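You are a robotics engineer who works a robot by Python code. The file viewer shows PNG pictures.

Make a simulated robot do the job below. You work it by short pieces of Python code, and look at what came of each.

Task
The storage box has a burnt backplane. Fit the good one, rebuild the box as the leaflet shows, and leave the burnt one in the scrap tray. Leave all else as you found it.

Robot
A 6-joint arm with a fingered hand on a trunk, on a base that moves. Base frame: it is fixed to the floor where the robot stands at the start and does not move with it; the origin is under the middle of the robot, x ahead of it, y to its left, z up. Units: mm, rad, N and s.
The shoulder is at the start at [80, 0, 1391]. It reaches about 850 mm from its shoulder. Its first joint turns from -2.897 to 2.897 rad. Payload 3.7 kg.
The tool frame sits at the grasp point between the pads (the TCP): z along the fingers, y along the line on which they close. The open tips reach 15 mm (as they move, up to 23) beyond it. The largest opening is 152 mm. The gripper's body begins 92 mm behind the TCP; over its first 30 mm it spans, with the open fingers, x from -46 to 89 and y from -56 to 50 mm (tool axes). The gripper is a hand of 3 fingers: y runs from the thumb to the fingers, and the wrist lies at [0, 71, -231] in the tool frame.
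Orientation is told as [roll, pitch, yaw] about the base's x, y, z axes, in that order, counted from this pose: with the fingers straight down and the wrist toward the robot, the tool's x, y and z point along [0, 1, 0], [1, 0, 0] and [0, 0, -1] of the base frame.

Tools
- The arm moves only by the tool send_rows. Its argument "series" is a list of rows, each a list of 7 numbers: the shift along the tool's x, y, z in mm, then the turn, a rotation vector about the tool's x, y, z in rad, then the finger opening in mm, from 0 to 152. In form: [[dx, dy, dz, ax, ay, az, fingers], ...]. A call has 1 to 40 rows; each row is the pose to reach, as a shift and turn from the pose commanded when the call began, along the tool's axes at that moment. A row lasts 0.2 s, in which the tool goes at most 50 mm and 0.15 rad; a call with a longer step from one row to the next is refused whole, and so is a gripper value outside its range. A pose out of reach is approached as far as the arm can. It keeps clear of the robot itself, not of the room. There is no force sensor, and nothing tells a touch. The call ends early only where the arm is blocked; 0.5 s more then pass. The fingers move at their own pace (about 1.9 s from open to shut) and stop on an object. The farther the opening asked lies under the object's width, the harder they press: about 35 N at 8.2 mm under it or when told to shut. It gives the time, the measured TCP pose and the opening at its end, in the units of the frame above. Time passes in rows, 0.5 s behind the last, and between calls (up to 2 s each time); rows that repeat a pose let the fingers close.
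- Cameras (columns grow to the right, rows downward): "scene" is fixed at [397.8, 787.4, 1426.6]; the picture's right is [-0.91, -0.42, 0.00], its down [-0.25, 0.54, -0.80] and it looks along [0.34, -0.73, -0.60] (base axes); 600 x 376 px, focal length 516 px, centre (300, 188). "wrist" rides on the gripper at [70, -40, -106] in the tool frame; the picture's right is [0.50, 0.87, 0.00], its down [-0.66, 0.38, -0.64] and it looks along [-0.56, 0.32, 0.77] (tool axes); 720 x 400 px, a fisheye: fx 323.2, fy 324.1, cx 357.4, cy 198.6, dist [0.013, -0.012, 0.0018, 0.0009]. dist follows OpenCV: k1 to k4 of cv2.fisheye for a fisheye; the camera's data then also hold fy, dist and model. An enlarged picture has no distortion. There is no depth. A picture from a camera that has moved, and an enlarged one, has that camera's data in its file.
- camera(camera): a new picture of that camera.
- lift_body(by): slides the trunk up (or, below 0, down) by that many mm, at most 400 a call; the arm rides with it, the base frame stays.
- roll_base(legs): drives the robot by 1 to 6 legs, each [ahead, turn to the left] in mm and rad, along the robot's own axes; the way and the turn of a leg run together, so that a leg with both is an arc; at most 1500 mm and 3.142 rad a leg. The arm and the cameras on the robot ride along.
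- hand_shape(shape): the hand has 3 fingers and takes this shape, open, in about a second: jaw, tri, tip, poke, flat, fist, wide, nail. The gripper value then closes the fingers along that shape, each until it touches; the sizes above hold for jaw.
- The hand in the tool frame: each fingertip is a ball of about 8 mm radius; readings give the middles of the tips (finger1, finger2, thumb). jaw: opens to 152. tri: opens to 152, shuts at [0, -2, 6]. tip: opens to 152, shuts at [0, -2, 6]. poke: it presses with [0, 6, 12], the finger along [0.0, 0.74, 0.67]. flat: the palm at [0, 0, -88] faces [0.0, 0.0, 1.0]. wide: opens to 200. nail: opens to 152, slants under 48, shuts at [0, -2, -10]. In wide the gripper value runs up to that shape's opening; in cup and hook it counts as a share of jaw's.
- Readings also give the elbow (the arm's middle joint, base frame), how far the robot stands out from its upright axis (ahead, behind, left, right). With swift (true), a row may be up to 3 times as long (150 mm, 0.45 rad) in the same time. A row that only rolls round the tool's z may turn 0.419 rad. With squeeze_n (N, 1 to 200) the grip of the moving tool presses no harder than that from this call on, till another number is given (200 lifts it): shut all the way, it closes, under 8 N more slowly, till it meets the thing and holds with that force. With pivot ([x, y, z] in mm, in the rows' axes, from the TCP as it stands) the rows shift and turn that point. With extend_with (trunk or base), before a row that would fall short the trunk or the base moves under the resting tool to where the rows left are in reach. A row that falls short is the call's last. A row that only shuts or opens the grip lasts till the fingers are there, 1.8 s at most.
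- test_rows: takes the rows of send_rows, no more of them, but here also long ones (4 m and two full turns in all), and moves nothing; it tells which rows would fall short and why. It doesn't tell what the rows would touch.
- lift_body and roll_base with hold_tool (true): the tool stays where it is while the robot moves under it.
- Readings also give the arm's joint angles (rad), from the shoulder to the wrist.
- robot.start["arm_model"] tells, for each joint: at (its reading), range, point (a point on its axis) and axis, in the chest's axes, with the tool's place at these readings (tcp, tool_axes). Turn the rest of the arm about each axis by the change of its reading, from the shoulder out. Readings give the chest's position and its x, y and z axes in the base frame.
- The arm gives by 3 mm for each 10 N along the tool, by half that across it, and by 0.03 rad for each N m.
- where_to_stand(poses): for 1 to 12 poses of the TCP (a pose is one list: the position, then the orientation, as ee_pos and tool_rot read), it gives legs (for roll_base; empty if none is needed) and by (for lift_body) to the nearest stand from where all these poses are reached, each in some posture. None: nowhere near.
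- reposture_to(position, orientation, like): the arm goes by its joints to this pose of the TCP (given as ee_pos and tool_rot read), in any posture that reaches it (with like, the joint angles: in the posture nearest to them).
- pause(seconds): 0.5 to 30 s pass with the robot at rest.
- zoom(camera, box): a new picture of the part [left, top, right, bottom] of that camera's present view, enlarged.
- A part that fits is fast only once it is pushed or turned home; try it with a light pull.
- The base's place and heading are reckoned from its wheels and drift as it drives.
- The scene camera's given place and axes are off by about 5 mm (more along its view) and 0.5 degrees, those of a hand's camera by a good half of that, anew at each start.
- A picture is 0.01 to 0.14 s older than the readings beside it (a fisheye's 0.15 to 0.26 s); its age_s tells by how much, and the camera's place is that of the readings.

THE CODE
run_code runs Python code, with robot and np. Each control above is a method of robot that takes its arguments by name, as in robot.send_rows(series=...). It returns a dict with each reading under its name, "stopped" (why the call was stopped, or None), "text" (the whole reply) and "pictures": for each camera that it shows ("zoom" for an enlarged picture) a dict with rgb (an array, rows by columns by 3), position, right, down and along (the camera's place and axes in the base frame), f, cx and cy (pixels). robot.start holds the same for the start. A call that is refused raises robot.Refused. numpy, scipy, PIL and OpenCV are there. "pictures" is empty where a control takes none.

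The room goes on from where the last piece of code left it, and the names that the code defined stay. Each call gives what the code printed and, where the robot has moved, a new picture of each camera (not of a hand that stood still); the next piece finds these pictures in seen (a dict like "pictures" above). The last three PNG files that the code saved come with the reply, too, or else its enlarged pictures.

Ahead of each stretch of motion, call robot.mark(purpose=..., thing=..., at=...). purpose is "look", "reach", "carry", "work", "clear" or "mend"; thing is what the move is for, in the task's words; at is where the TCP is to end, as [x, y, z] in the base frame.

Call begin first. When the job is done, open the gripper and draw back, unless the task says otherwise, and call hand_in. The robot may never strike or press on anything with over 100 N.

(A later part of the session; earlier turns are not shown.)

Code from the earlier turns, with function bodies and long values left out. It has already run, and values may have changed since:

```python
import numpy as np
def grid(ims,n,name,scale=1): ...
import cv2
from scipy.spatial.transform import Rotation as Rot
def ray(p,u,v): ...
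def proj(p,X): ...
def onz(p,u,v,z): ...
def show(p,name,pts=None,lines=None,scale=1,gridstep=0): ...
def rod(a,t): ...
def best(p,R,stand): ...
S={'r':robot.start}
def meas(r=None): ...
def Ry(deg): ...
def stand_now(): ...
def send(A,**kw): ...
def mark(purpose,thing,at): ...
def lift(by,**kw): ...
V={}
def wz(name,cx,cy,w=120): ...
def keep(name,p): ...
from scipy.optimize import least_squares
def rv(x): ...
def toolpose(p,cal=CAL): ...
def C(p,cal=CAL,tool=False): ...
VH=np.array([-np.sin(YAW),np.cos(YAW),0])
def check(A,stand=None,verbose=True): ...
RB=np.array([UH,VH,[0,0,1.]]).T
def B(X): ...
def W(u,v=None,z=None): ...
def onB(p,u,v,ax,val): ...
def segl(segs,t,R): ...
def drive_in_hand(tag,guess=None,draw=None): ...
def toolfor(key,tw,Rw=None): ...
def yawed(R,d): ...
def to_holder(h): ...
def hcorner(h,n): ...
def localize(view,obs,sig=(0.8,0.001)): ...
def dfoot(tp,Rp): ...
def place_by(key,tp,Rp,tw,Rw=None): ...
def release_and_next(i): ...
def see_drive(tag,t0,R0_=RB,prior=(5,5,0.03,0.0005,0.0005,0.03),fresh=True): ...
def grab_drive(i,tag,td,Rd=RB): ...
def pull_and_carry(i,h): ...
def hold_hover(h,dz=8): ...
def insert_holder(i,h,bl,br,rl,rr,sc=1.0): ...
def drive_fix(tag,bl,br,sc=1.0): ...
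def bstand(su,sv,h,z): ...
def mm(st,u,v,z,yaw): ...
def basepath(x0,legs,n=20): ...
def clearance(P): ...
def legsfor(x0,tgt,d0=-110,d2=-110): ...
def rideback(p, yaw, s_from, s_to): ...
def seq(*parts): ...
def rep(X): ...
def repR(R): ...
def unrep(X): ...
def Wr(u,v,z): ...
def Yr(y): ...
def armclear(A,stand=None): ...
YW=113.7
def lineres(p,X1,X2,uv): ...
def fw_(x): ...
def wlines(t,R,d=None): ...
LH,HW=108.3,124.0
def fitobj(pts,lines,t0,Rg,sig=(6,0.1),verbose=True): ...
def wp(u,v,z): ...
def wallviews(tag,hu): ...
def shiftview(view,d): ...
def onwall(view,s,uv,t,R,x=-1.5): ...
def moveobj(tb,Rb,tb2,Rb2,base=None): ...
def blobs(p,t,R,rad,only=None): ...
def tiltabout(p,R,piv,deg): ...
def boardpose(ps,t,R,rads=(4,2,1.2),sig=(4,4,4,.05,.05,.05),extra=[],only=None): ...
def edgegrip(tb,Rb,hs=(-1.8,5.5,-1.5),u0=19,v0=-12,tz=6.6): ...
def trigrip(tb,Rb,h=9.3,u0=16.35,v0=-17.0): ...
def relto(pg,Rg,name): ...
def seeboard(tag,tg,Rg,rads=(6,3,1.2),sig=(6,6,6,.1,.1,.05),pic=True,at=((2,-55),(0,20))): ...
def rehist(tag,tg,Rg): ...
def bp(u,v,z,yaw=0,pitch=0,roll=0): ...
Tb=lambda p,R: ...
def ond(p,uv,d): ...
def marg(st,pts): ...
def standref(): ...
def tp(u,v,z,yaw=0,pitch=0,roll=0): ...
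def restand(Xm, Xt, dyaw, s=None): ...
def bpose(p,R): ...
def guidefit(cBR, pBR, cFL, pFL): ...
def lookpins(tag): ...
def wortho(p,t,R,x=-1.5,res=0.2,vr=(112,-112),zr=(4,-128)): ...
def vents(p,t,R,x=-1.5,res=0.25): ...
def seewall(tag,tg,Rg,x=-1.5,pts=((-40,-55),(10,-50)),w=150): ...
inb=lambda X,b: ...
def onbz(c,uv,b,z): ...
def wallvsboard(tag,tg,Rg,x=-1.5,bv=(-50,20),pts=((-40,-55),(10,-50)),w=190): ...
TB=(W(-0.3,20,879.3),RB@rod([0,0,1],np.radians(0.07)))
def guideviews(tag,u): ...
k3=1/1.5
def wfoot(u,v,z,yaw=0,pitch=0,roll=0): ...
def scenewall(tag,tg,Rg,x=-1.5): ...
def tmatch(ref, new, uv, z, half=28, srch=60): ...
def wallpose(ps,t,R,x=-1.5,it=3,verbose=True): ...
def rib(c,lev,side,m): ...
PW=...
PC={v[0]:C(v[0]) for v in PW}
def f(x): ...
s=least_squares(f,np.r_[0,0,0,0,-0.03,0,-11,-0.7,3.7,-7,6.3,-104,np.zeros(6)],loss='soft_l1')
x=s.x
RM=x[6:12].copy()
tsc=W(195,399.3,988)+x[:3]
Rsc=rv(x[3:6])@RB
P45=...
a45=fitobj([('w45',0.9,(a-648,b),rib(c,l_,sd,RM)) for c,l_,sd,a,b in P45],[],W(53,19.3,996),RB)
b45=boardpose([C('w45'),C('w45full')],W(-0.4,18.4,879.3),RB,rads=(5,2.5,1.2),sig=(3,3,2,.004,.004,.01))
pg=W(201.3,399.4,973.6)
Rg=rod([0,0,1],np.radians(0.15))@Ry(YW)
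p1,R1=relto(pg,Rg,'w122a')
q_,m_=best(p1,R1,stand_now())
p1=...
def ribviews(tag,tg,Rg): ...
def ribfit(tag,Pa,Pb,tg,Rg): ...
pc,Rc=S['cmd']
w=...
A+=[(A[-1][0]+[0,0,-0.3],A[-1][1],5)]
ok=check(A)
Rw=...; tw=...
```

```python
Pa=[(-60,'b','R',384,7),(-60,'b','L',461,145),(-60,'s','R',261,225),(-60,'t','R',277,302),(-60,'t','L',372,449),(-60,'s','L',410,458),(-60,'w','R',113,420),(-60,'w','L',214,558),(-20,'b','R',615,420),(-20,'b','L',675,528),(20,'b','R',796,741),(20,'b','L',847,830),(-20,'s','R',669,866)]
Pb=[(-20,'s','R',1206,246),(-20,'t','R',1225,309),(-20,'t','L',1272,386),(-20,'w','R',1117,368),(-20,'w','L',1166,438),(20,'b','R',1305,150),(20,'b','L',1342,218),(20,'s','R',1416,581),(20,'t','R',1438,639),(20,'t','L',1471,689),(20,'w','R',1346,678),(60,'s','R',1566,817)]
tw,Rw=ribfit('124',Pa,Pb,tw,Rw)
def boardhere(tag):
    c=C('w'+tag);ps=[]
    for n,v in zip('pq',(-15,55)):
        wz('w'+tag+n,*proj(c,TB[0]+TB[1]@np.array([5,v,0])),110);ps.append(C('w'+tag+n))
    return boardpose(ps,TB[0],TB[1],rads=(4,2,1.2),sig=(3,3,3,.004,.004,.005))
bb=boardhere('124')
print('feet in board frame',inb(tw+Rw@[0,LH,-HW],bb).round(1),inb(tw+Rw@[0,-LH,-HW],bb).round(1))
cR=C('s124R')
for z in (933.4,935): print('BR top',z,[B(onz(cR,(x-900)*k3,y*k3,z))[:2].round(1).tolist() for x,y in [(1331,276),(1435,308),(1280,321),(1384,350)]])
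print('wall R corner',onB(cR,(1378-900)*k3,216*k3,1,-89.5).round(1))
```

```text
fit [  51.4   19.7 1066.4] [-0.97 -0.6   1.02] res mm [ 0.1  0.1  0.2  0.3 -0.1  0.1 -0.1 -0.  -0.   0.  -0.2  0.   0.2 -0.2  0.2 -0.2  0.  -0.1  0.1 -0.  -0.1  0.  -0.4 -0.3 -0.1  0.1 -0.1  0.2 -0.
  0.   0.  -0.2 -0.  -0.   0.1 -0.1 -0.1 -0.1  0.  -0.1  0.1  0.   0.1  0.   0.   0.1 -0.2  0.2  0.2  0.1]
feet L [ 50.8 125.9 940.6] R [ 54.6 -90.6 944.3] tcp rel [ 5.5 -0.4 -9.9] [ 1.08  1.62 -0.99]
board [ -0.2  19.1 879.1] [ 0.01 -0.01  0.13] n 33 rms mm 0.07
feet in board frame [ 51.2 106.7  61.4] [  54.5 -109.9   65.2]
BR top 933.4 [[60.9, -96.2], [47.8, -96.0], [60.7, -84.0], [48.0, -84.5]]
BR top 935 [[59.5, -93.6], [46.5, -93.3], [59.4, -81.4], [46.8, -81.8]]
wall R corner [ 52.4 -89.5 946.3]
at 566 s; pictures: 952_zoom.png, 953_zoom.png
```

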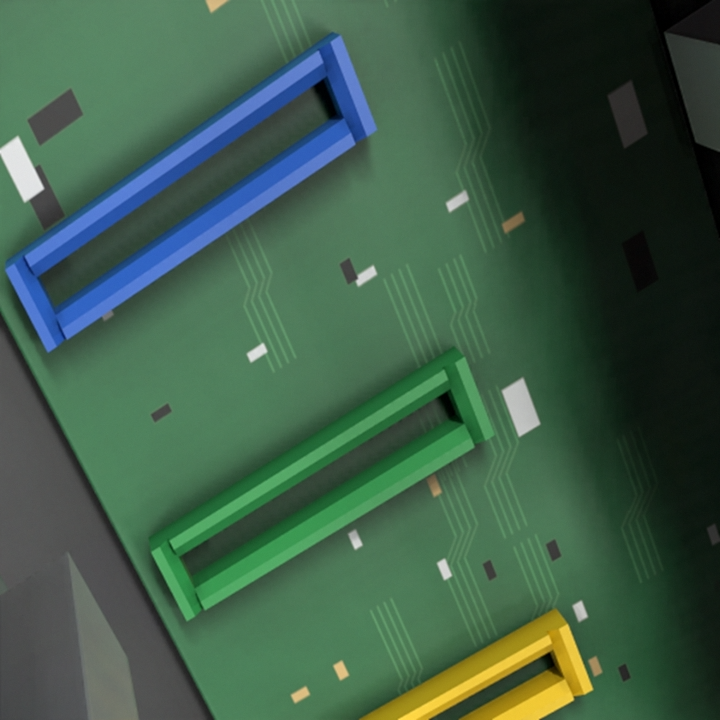

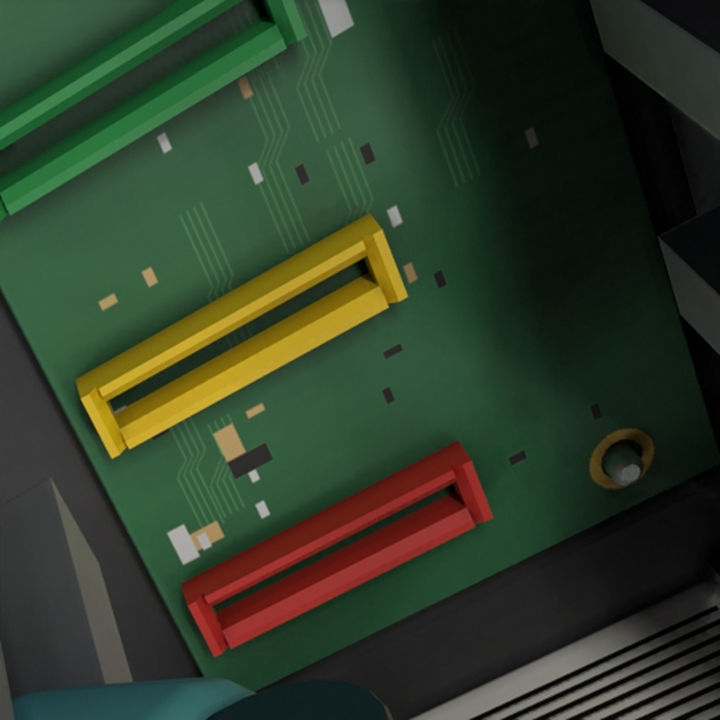

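```python
base0=(S['cmd'][0].copy(),S['cmd'][1].copy());tbb,Rbb=tw.copy(),Rw.copy()
p1,R1=wfoot(52.7,19.5,941,0.03,-0.3,0)
A=seq(('p',[(p1+[0,0,0.3],R1)],dict(v=2,w=0.012)),('p',[(p1,R1)]));print(len(A));send(A)
def ribtrack(tag,ref,Pa,Pb,tg,Rg,pic=True):
    # new zooms like the reference ones; corners found by template matching in the hand's frame
    c=C(keep('w'+tag,robot.camera(camera='wrist')['pictures']['wrist']))
    wz('w'+tag+'a',*proj(c,tg+Rg@np.array([-8,-45,-40])),140);wz('w'+tag+'b',*proj(c,tg+Rg@np.array([-8,10,-30])),190)
    out=[[],[]]
    for j,(n,P_,ox) in enumerate((('a',Pa,0),('b',Pb,900))):
        pr,pn=C('w'+ref+n,tool=True),C('w'+tag+n,tool=True)
        gr,gn=[cv2.GaussianBlur(p['rgb'].astype(np.float32),(0,0),1.0) for p in (pr,pn)]
        for c_,l_,sd,x,y in P_:
            x,y=(x-ox)/1.25,y/1.25;o,d=ray(pr,x,y);x2,y2=proj(pn,o+150*d);h,s_=20,22
            T_=cv2.getRectSubPix(gr,(2*h+1,2*h+1),(x-.5,y-.5));I_=cv2.getRectSubPix(gn,(2*(h+s_)+1,)*2,(x2-.5,y2-.5))
            if min(x,y,x2,y2)<h or max(x,y,x2,y2)>720-h: continue
            m=cv2.matchTemplate(I_,T_,cv2.TM_CCOEFF_NORMED);jj,ii=np.unravel_index(m.argmax(),m.shape)
            if m.max()>0.85: out[j].append((c_,l_,sd,(x2+ii-s_)*1.25+ox,(y2+jj-s_)*1.25))
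    a_,b_=ribfit(tag,out[0],out[1],tg,Rg)
    if pic: grid([show(C('w'+tag+n),None,[a_+b_@rib(c_,l_,sd,RM) for c_ in (-60,-20,20,60) for l_ in 'tsb' for sd in 'LR']) for n in 'ab'],2,'a.png',1.25)
    b=boardhere(tag);print('feet in board frame',inb(a_+b_@[0,LH,-HW],b).round(1),inb(a_+b_@[0,-LH,-HW],b).round(1))
    return a_,b_,b
tw,Rw,bb=ribtrack('125','124',Pa,Pb,*bpose(p1,R1));guideviews('125',53)
```

```text
5
t 567.2  pos [ 703.2   46.1 1054.8] yaw 113.0 err [-1.9  2.8  3.2] [-0.2  0.  -0.1] gap 10.1 trunk 1443.2
fit [  52.2   18.2 1064.4] [ 0.15 -0.17 -0.13] res mm [ 0.2  0.2 -0.1  0.1 -0.1 -0.   0.   0.  -0.2  0.   0.2 -0.1  0.1 -0.2  0.1 -0.1  0.1  0.1  0.1  0.3 -0.3 -0.3 -0.1  0.2 -0.   0.   0.  -0.2 -0.1
 -0.   0.1 -0.1 -0.1  0.1 -0.1 -0.3  0.1  0.   0.   0.   0.   0.1 -0.2  0.2  0.2 -0.1]
feet L [ 52.8 126.9 940.7] R [ 52.3 -89.7 940.1] tcp rel [ 5.5 -0.4 -9.9] [ 1.09  1.6  -0.99]
board [ -0.4  17.7 879.3] [-0.07 -0.02  0.26] n 33 rms mm 0.07
feet in board frame [ 53.7 108.9  61.6] [  52.2 -107.7   60.7]
at 567 s; pictures: scene, wrist, a.png, b.png
```

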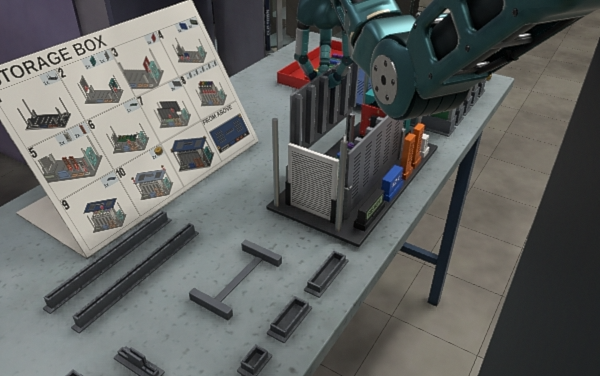

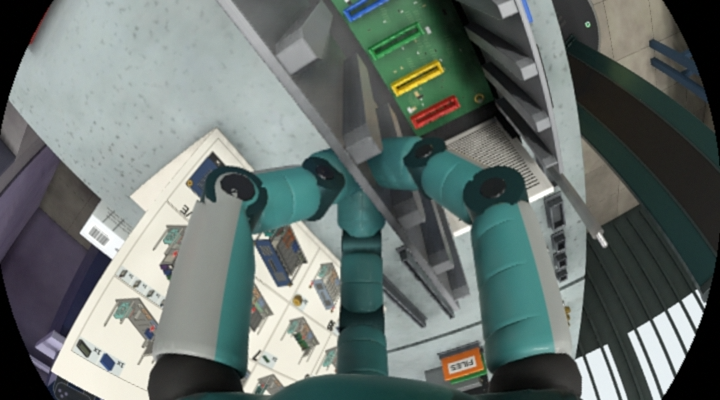

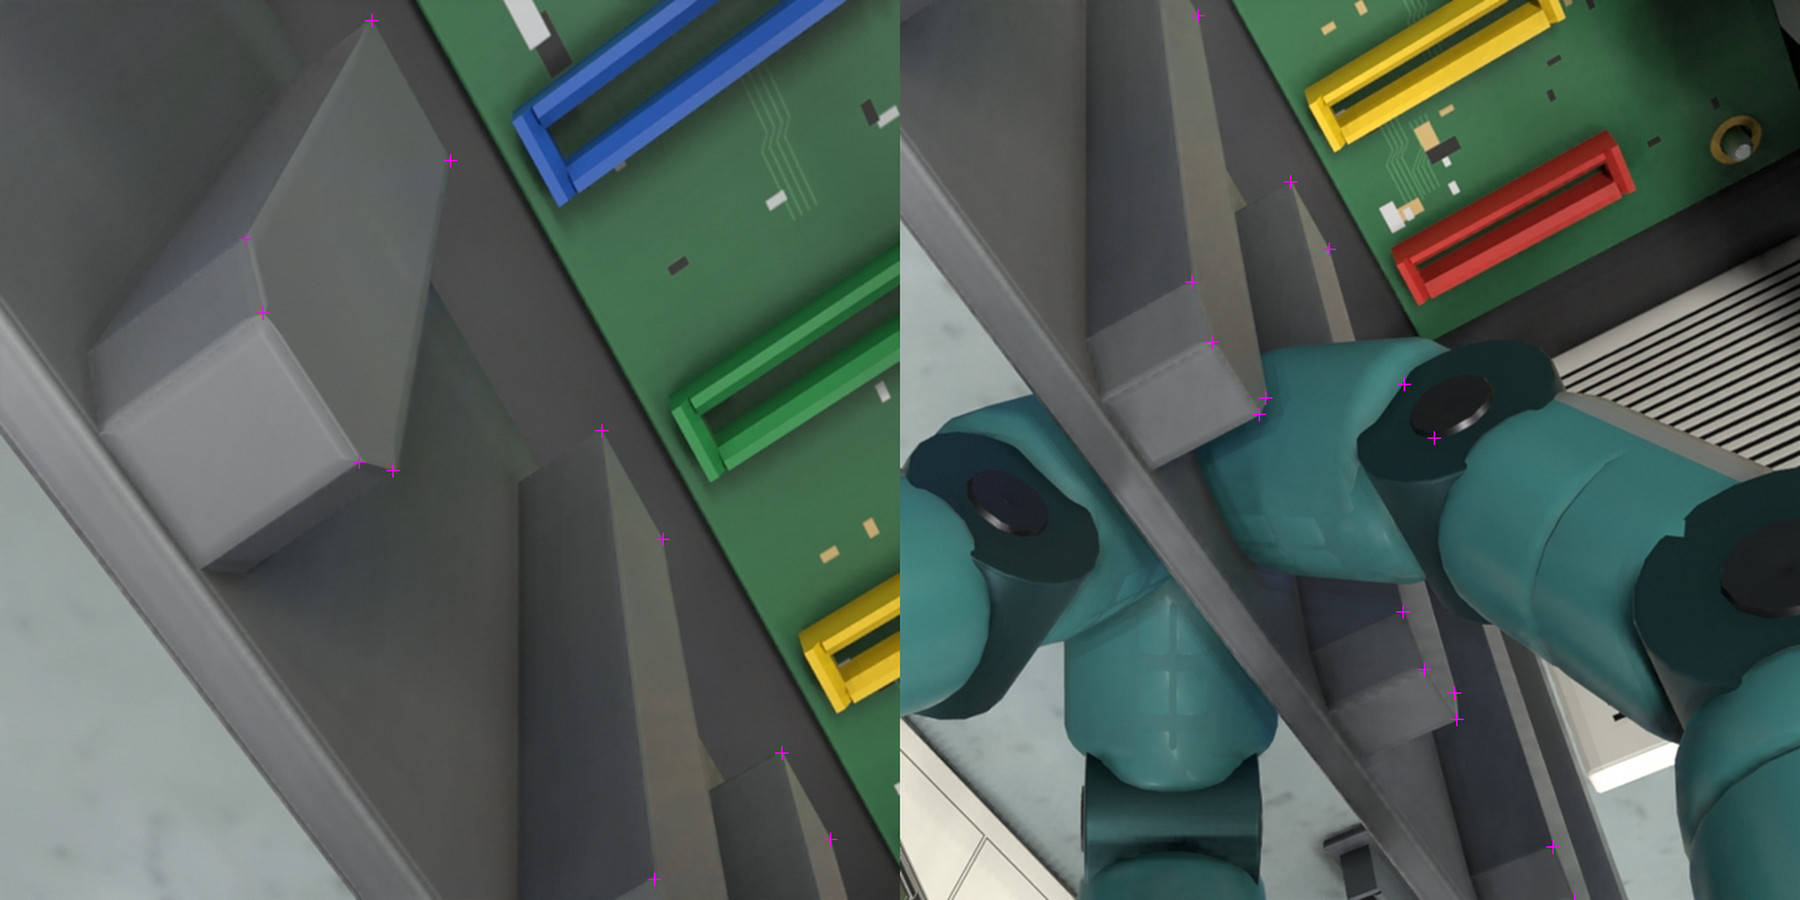

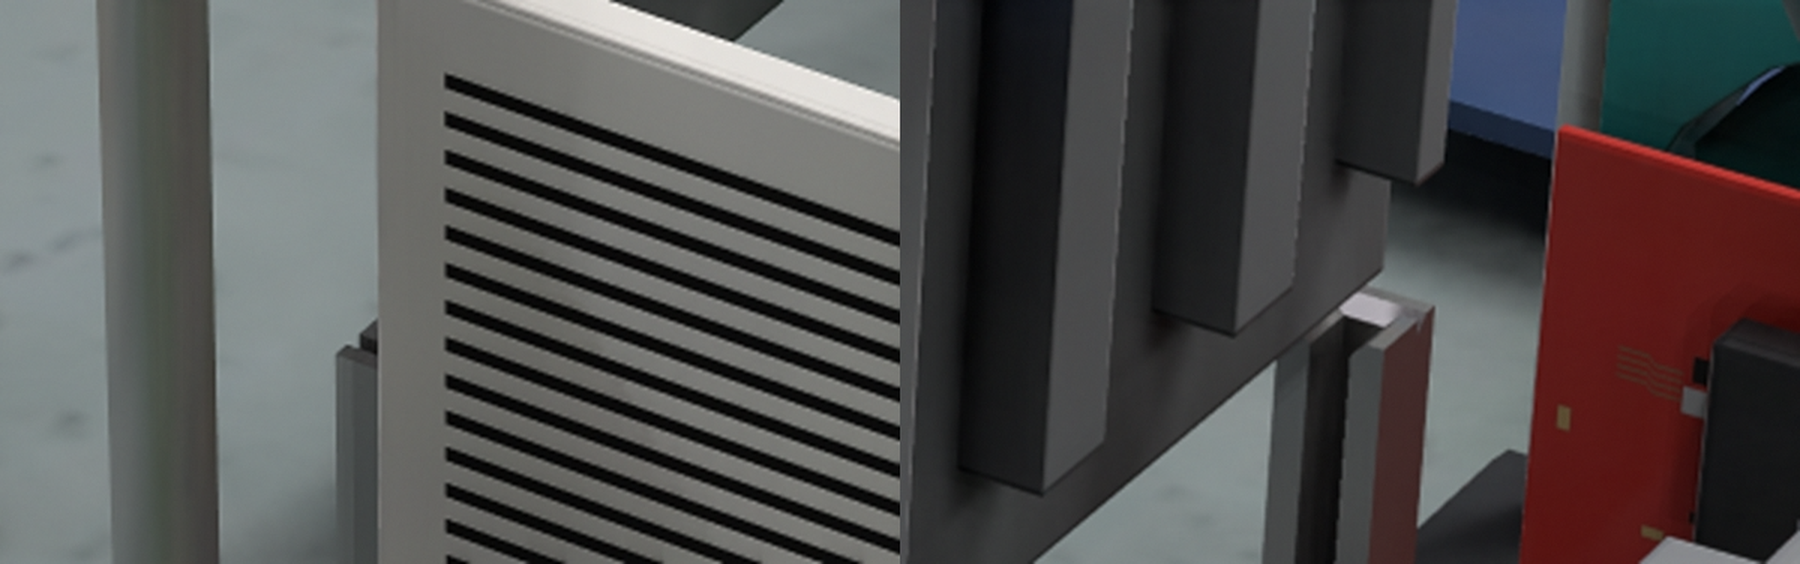

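```python
base0=(S['cmd'][0].copy(),S['cmd'][1].copy());tbb,Rbb=tw.copy(),Rw.copy()
A=[wfoot(52.5,18.2,z,0.07,-0.17,0)+(5,) for z in (939,936.5,933.5,930,927.8,927.5)]
send(A)
tw,Rw,bb=ribtrack('126','124',Pa,Pb,*bpose(*A[-1][:2]),pic=False);guideviews('126',53)
```

```text
t 568.5  pos [ 704.1   48.5 1043.7] yaw 113.2 err [-0.9  5.2  5. ] [-0.1  0.  -0.2] gap 10.1 trunk 1442.7
fit [  52.4   21.3 1053.9] [-0.66 -0.22  0.05] res mm [ 0.3  0.5 -0.2  0.1 -0.1 -0.1  0.   0.  -0.1 -0.   0.1 -0.2  0.1 -0.2  0.1  0.1  0.1 -0.1  0.   0.3 -0.1  0.3  0.   0.1 -0.  -0.2  0.  -0.1  0.
 -0.1 -0.4 -0.8 -0.1 -0.3  0.2  0.2  0.1  0.   0.1  0.1 -0.2  0.3]
feet L [ 52.8 128.2 928.7] R [ 53.  -88.4 931.2] tcp rel [  5.4  -0.6 -10.1] [ 1.88  1.63 -1.03]
board [ -0.2  20.4 878.4] [-0.11 -0.03  0.13] n 33 rms mm 0.07
feet in board frame [ 53.2 107.6  50.5] [  52.9 -109.    52.6]
at 569 s; pictures: scene, wrist, b.png
```

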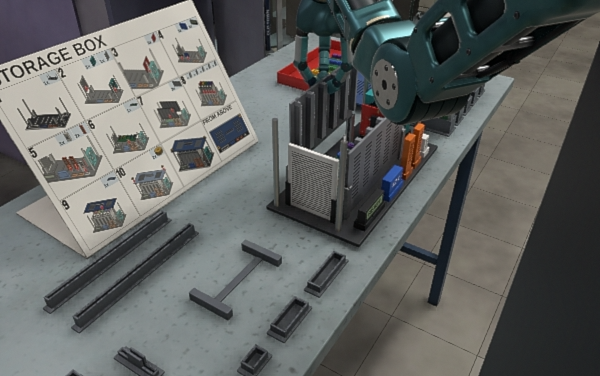

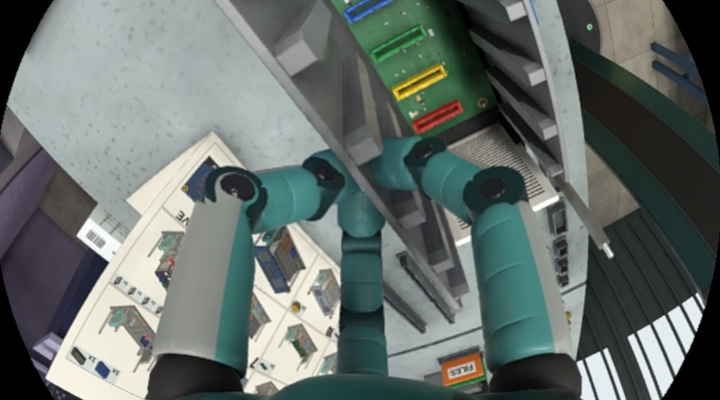

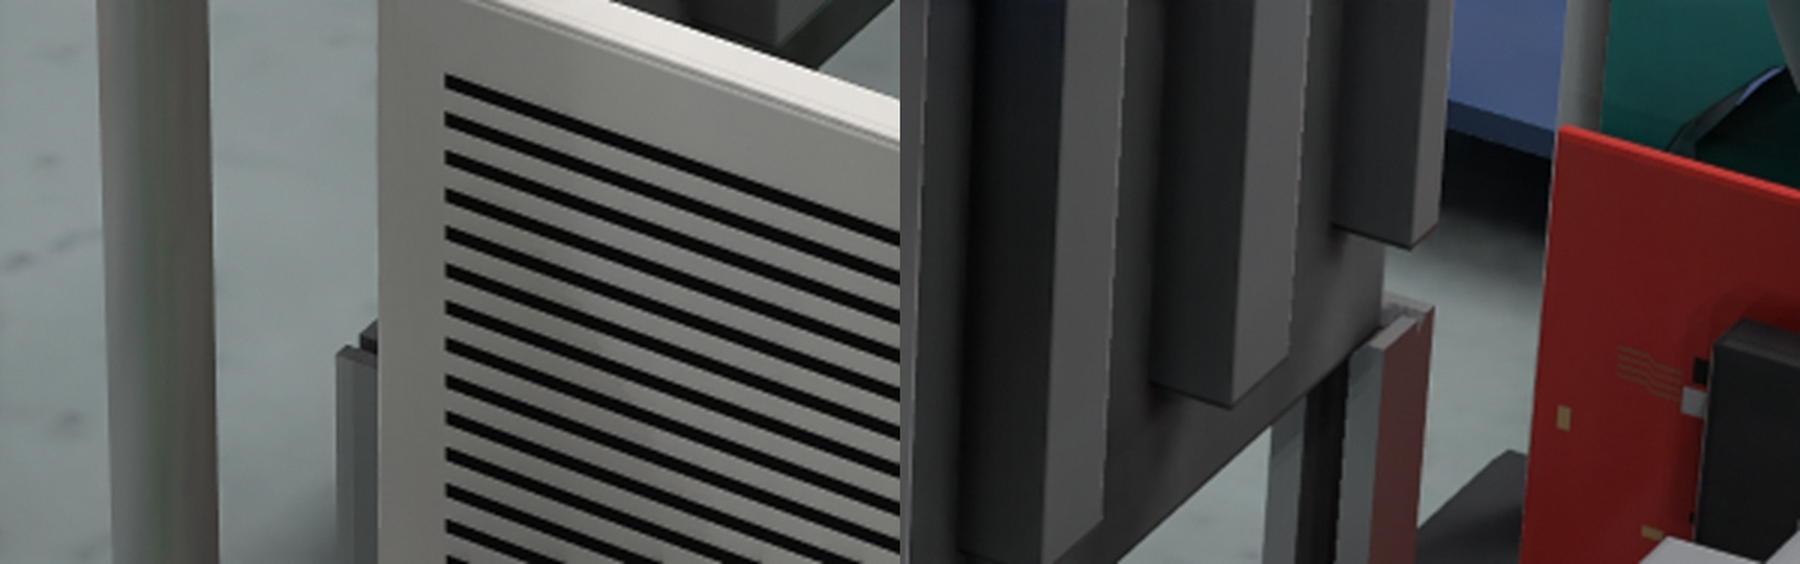

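```python
base0=(S['cmd'][0].copy(),S['cmd'][1].copy());tbb,Rbb=tw.copy(),Rw.copy()
A=[wfoot(52.8,v,z,0.07,-0.2,r_)+(5,) for v,z,r_ in ((20.7,931,-0.2),(21.3,930.5,0.1),(21.3,928.5,0.1),(21.3,925.5,0.1),(21.3,922.5,0.1),(21.3,920.8,0.1),(21.3,920.5,0.1))]
send(A)
tw,Rw,bb=ribtrack('127','124',Pa,Pb,*bpose(*A[-1][:2]),pic=False);guideviews('127',53)
```

```text
t 570.0  pos [ 704.    53.2 1036.8] yaw 113.2 err [-1.   9.9  7.6] [-0.2 -0.4 -0.1] gap 10.6 trunk 1442.7
fit [  52.6   27.6 1046.1] [-2.26 -0.54  0.5 ] res mm [ 0.3  0.1 -0.2 -0.9 -0.3  0.3 -0.1  0.4 -0.4 -0.3  0.2 -0.2 -0.2  0.6  0.   0.1  0.3  0.1  0.2 -0.2  0.2 -0.1 -0.2  0.1]
feet L [ 52.9 130.9 917.9] R [ 54.8 -85.5 926.5] tcp rel [ 5.1 -2.4 -9.5] [ 4.16  1.6  -1.43]
board [ -0.   19.9 877.9] [0.01 0.   0.1 ] n 31 rms mm 0.07
feet in board frame [ 53.1 110.9  40. ] [  54.6 -105.5   48.6]
at 570 s; pictures: scene, wrist, b.png
```

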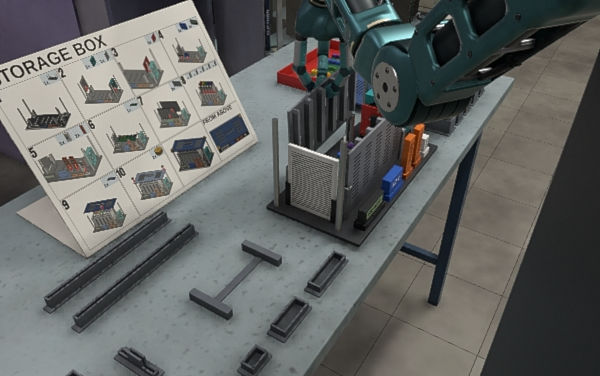

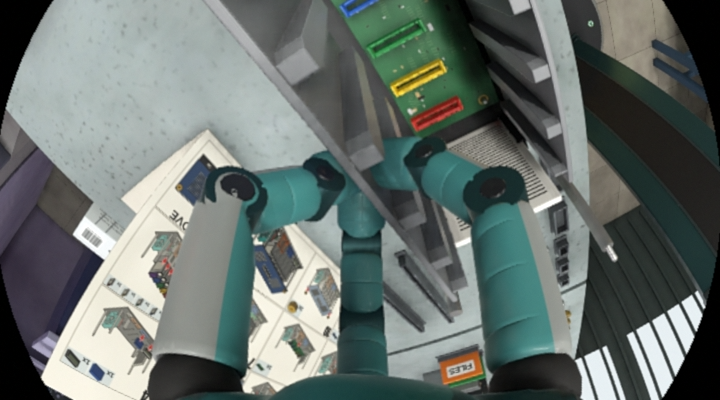

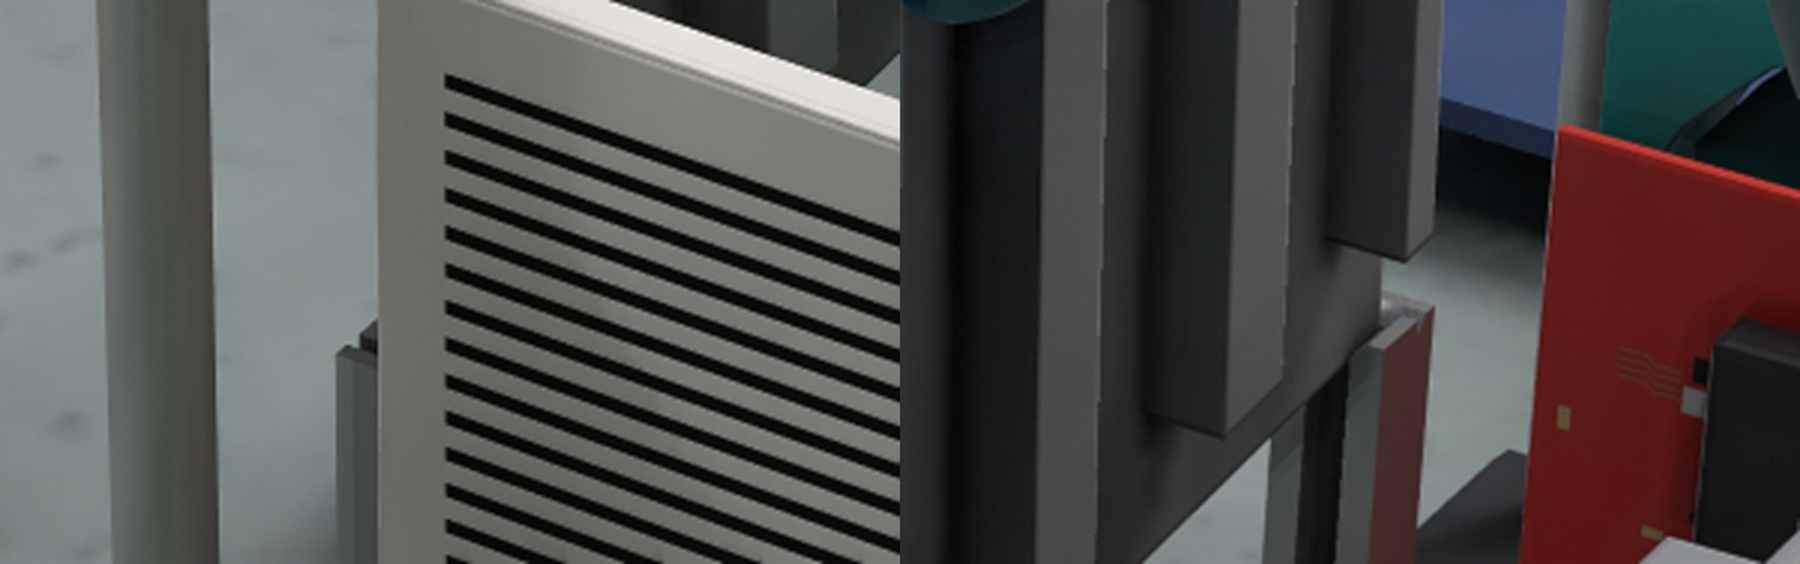

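```python
pc,Rc=S['cmd']
mark('mend','back wall',pc+[0,0,9])
send([(pc+[0,0,z],Rc,5) for z in (3,6.5,8.7,9)])
ribviews('128',tw+[0,0,5]-4*VH,Rw);guideviews('128',53)
def rescene(name,like):
    # resample an old scene zoom into the frame of another one
    a,b=C(name),C(like);h,w=b['rgb'].shape[:2];X,Y=np.meshgrid(np.arange(w)+.5,np.arange(h)+.5)
    D=b['along']+((X-b['cx'])/b['f'])[...,None]*b['right']+((Y-b['cy'])/b['f'])[...,None]*b['down']
    uv=proj(a,b['position']+500*D.reshape(-1,3)).astype(np.float32)-.5
    return cv2.remap(a['rgb'],uv[:,0].reshape(h,w),uv[:,1].reshape(h,w),cv2.INTER_CUBIC)
L_=[rescene('s42w2','s128R')]+[V[n]['rgb'] for n in ('s124R','s125R','s126R','s127R','s128R')]
grid([np.clip(i[120:300,240:400]*1.7,0,255).astype(np.uint8) for i in L_],3,'c.png',3.6)
```

```text
t 570.9  pos [ 702.9   48.7 1043.4] yaw 113.1 err [-2.1  5.4  5.2] [-0.2 -0.2 -0.2] gap 10.6 trunk 1443.1
at 571 s; pictures: scene, wrist, a.png, b.png, c.png
```

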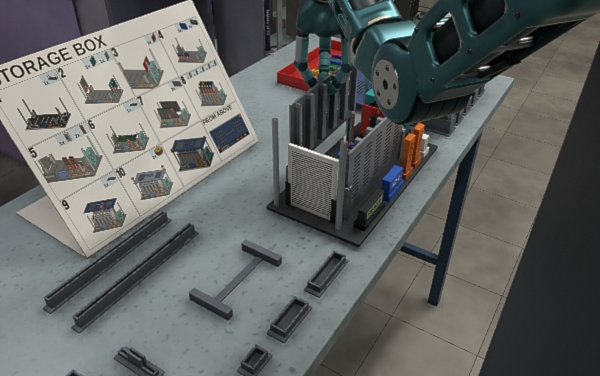

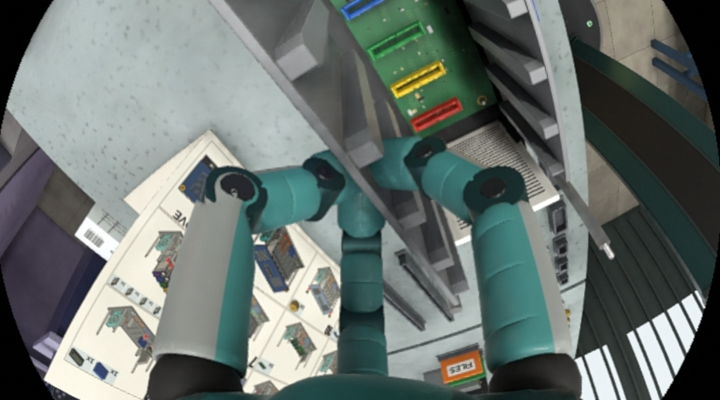

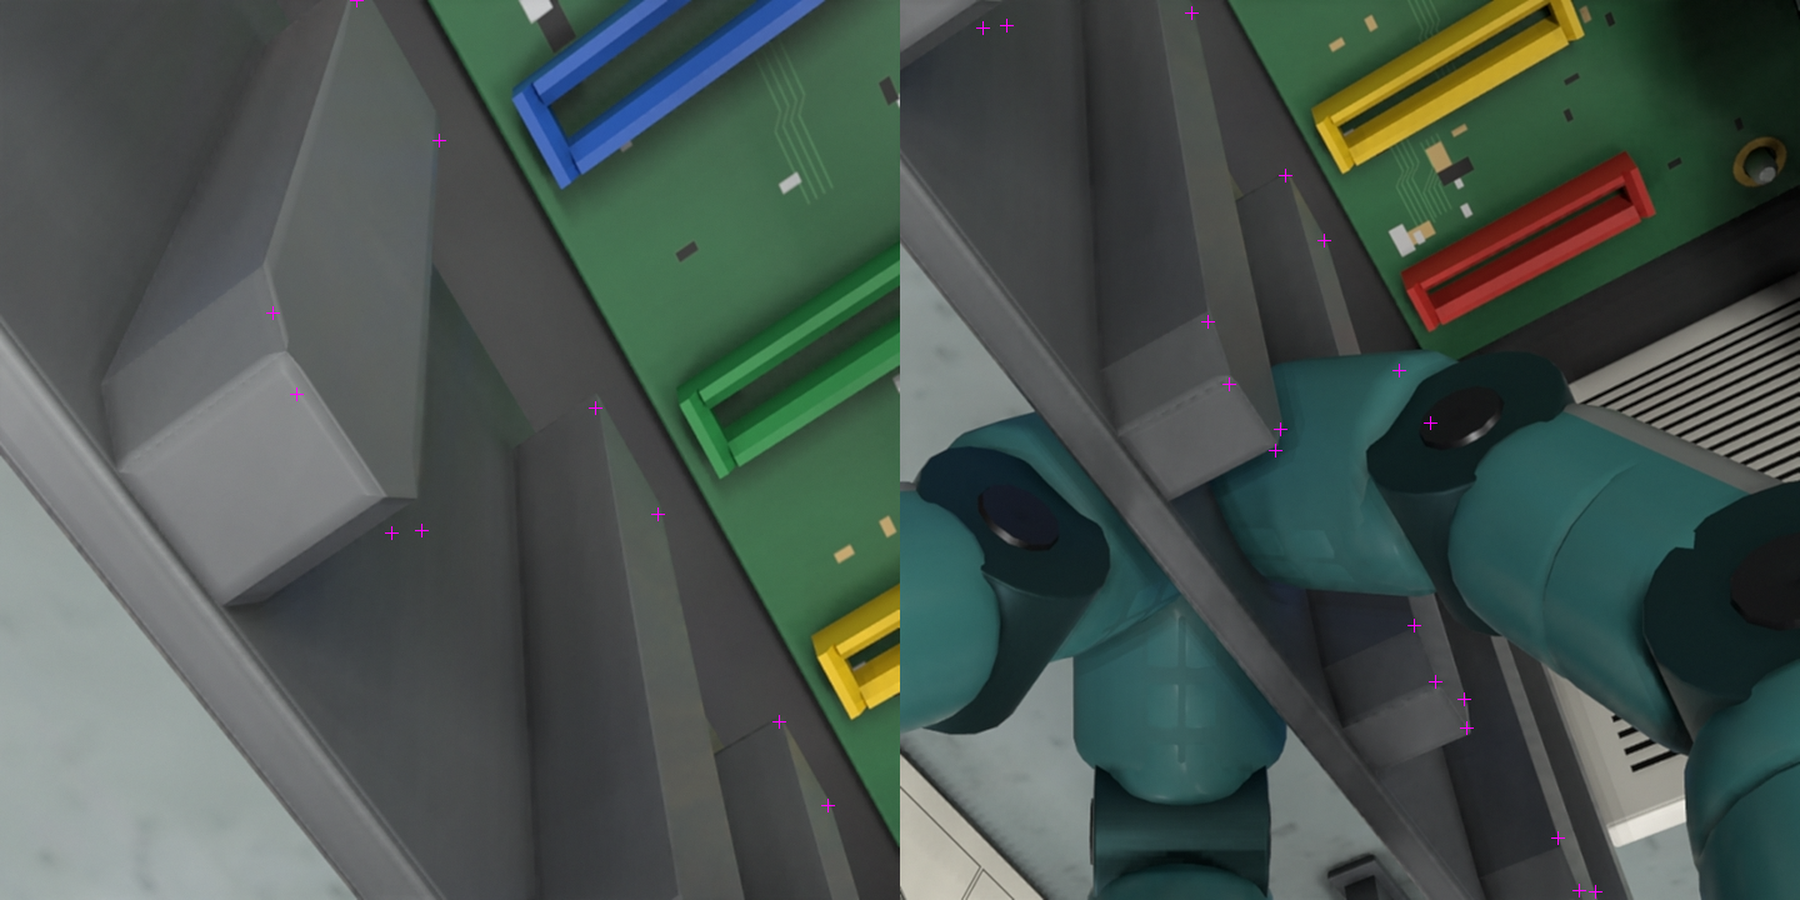

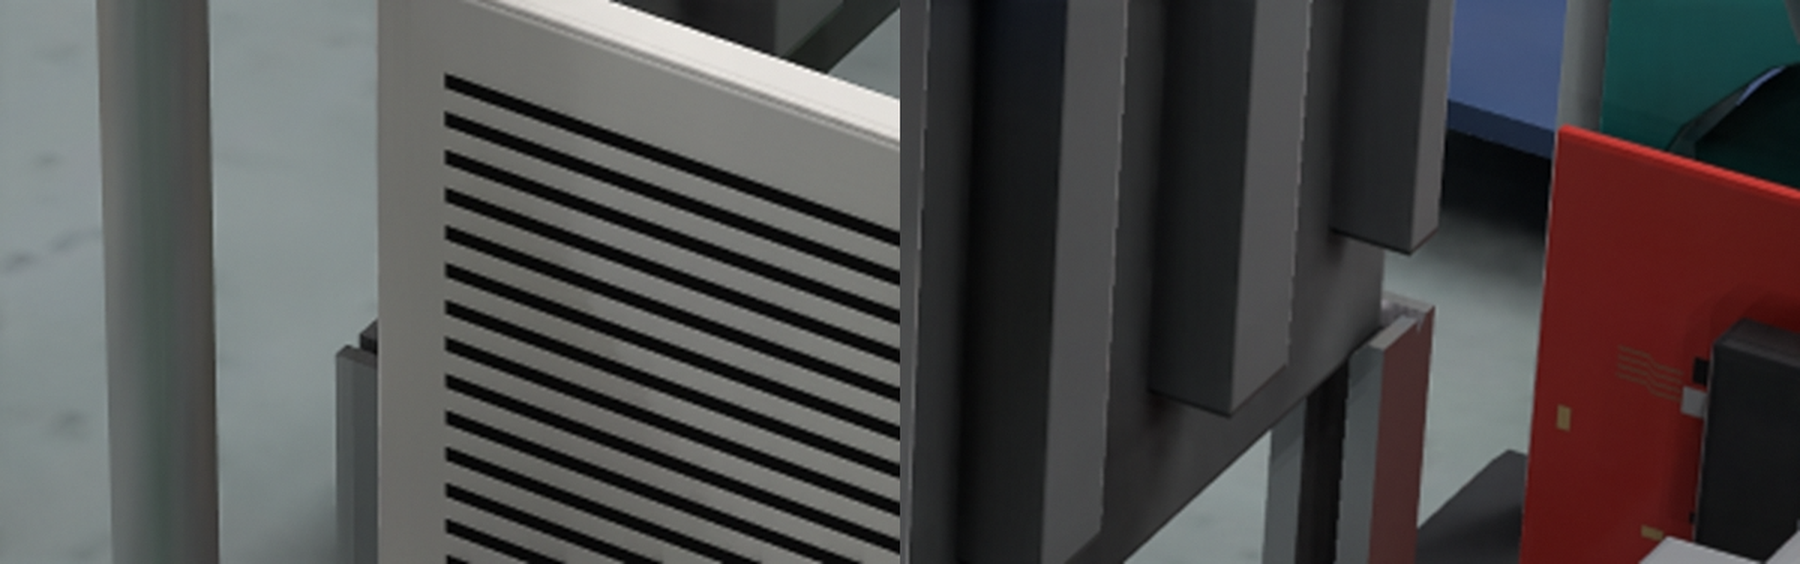

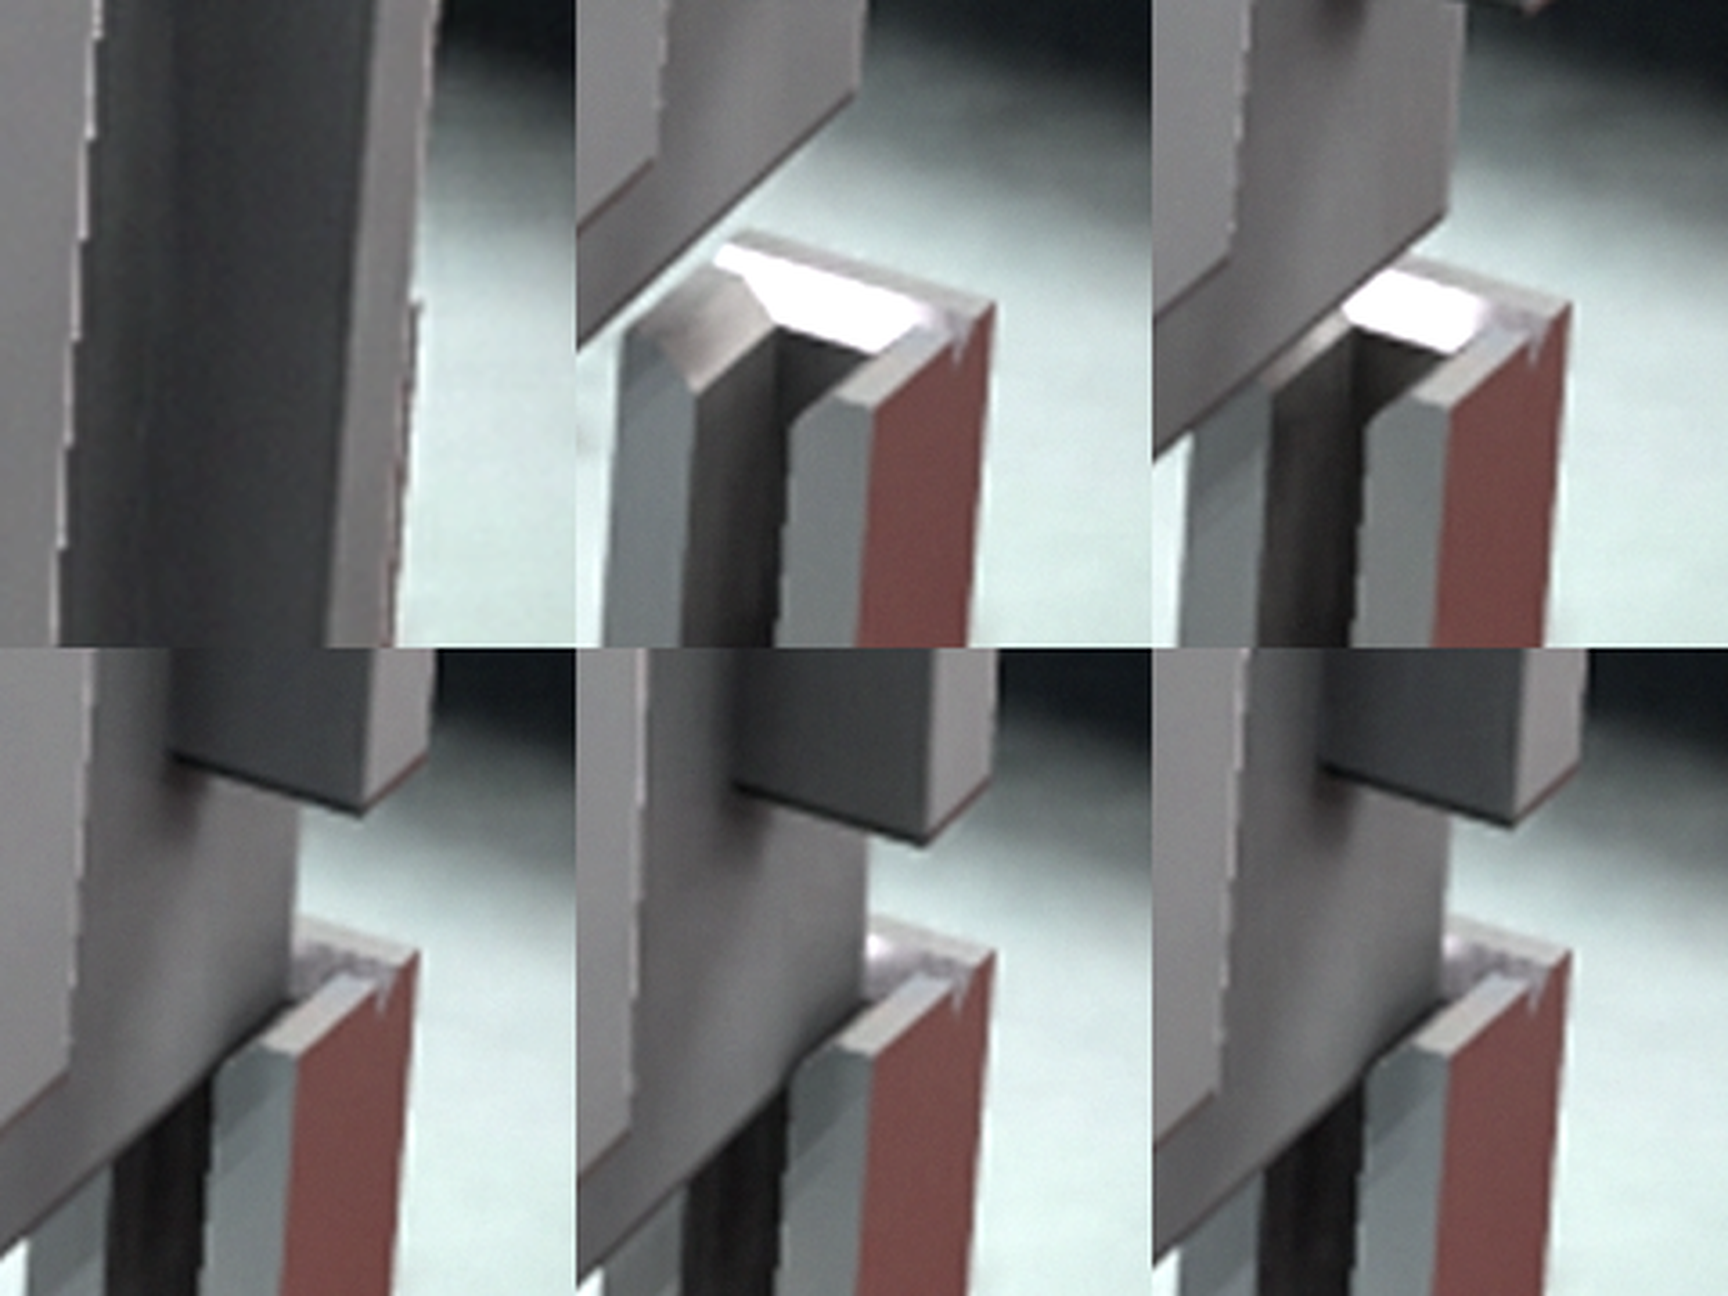

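```python
Pa=[(-60,'b','L',437,113),(-60,'s','R',265,263),(-60,'t','R',287,350),(-60,'t','L',384,497),(-60,'s','L',417,498),(-60,'w','R',121,469),(-60,'w','L',224,604),(-20,'b','R',597,396),(-20,'b','L',660,505),(20,'b','R',783,721)]
Pb=[(-20,'s','R',1207,313),(-20,'t','R',1228,375),(-20,'t','L',1276,448),(-20,'w','R',1120,433),(-20,'w','L',1168,499),(20,'b','R',1289,175),(20,'s','R',1413,628),(20,'t','R',1435,686),(20,'t','L',1467,733),(20,'w','R',1343,727),(60,'s','R',1560,848)]
tw,Rw=ribfit('128',Pa,Pb,tw,Rw);bb=boardhere('128')
print('feet in board frame',inb(tw+Rw@[0,LH,-HW],bb).round(1),inb(tw+Rw@[0,-LH,-HW],bb).round(1))
```

```text
fit [  52.    21.3 1053.8] [-1.91 -0.42 -0.11] res mm [ 0.4  0.5 -0.1  0.2 -0.1 -0.  -0.  -0.  -0.1 -0.   0.  -0.2  0.1 -0.1  0.1 -0.1 -0.  -0.  -0.2 -0.3 -0.  -0.   0.   0.1 -0.1 -0.2  0.   0.   0.2
  0.  -0.2 -0.3  0.1  0.   0.1  0.1  0.1  0.1  0.   0.1 -0.1  0.1]
feet L [ 53.2 125.4 926.3] R [ 52.7 -91.1 933.5] tcp rel [  5.4  -0.9 -10.4] [ 3.82  1.62 -0.91]
board [ -0.   17.9 881.1] [-0.04 -0.03  0.11] n 32 rms mm 0.07
feet in board frame [ 53.4 107.4  45.2] [  52.5 -109.1   52.3]
at 571 s; pictures: 988_zoom.png, 989_zoom.png
```

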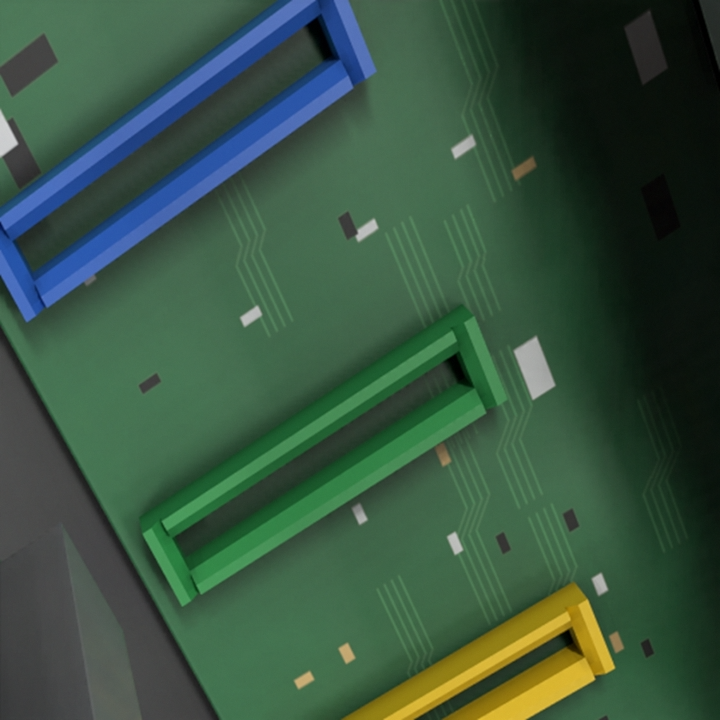

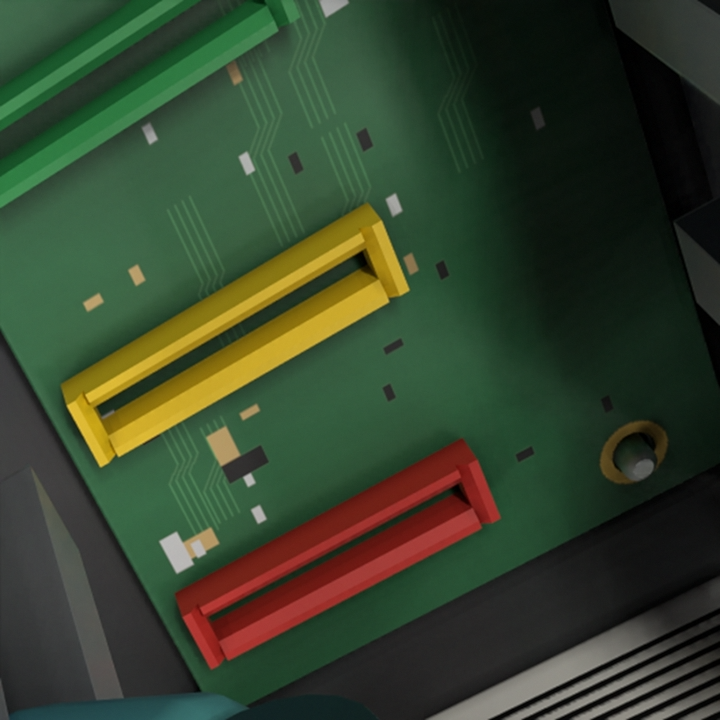

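```python
base0=(S['cmd'][0].copy(),S['cmd'][1].copy());tbb,Rbb=tw.copy(),Rw.copy()
A=[wfoot(u,v,z,y_,-0.4,r_)+(5,) for u,v,z,y_,r_ in ((52.95,17.3,932.5,-0.11,-1.9),(53.3,18.2,934.5,0.1,-1.6),(53.55,18.7,935,0.21,-1.1),(53.55,18.7,934.8,0.21,-1.0))]
send(A)
tw,Rw,bb=ribtrack('129','128',Pa,Pb,*bpose(*A[-1][:2]),pic=False);guideviews('129',53)
grid([np.clip(V[n]['rgb'][120:300,240:400]*1.7,0,255).astype(np.uint8) for n in ('s124R','s128R','s129R')],3,'b.png',3.6)
```

```text
t 572.1  pos [ 703.5   45.7 1046. ] yaw 113.6 err [-2.1  2.7  2.9] [-0.2  0.  -0.1] gap 10.6 trunk 1443.9
fit [  52.8   17.8 1056. ] [ 0.81 -0.05  0.39] res mm [ 0.3  0.5 -0.1  0.2 -0.1 -0.1  0.1 -0.  -0.1  0.1 -0.  -0.3  0.  -0.1 -0.1 -0.3  0.1  0.4 -0.2 -0.4 -0.1 -0.  -0.   0.  -0.1 -0.1  0.   0.1  0.2
  0.1 -0.2 -0.4  0.1 -0.   0.1  0.1  0.1  0.1  0.   0.1 -0.1  0.1]
feet L [ 52.2 127.8 933.5] R [ 53.6 -88.8 930.5] tcp rel [  5.4  -0.6 -10.1] [ 1.93  1.46 -0.96]
board [  0.1  17.2 878.6] [-0.18 -0.03  0.11] n 32 rms mm 0.07
feet in board frame [ 52.3 110.3  55.3] [  53.3 -106.2   51.5]
at 572 s; pictures: scene, wrist, b.png
```

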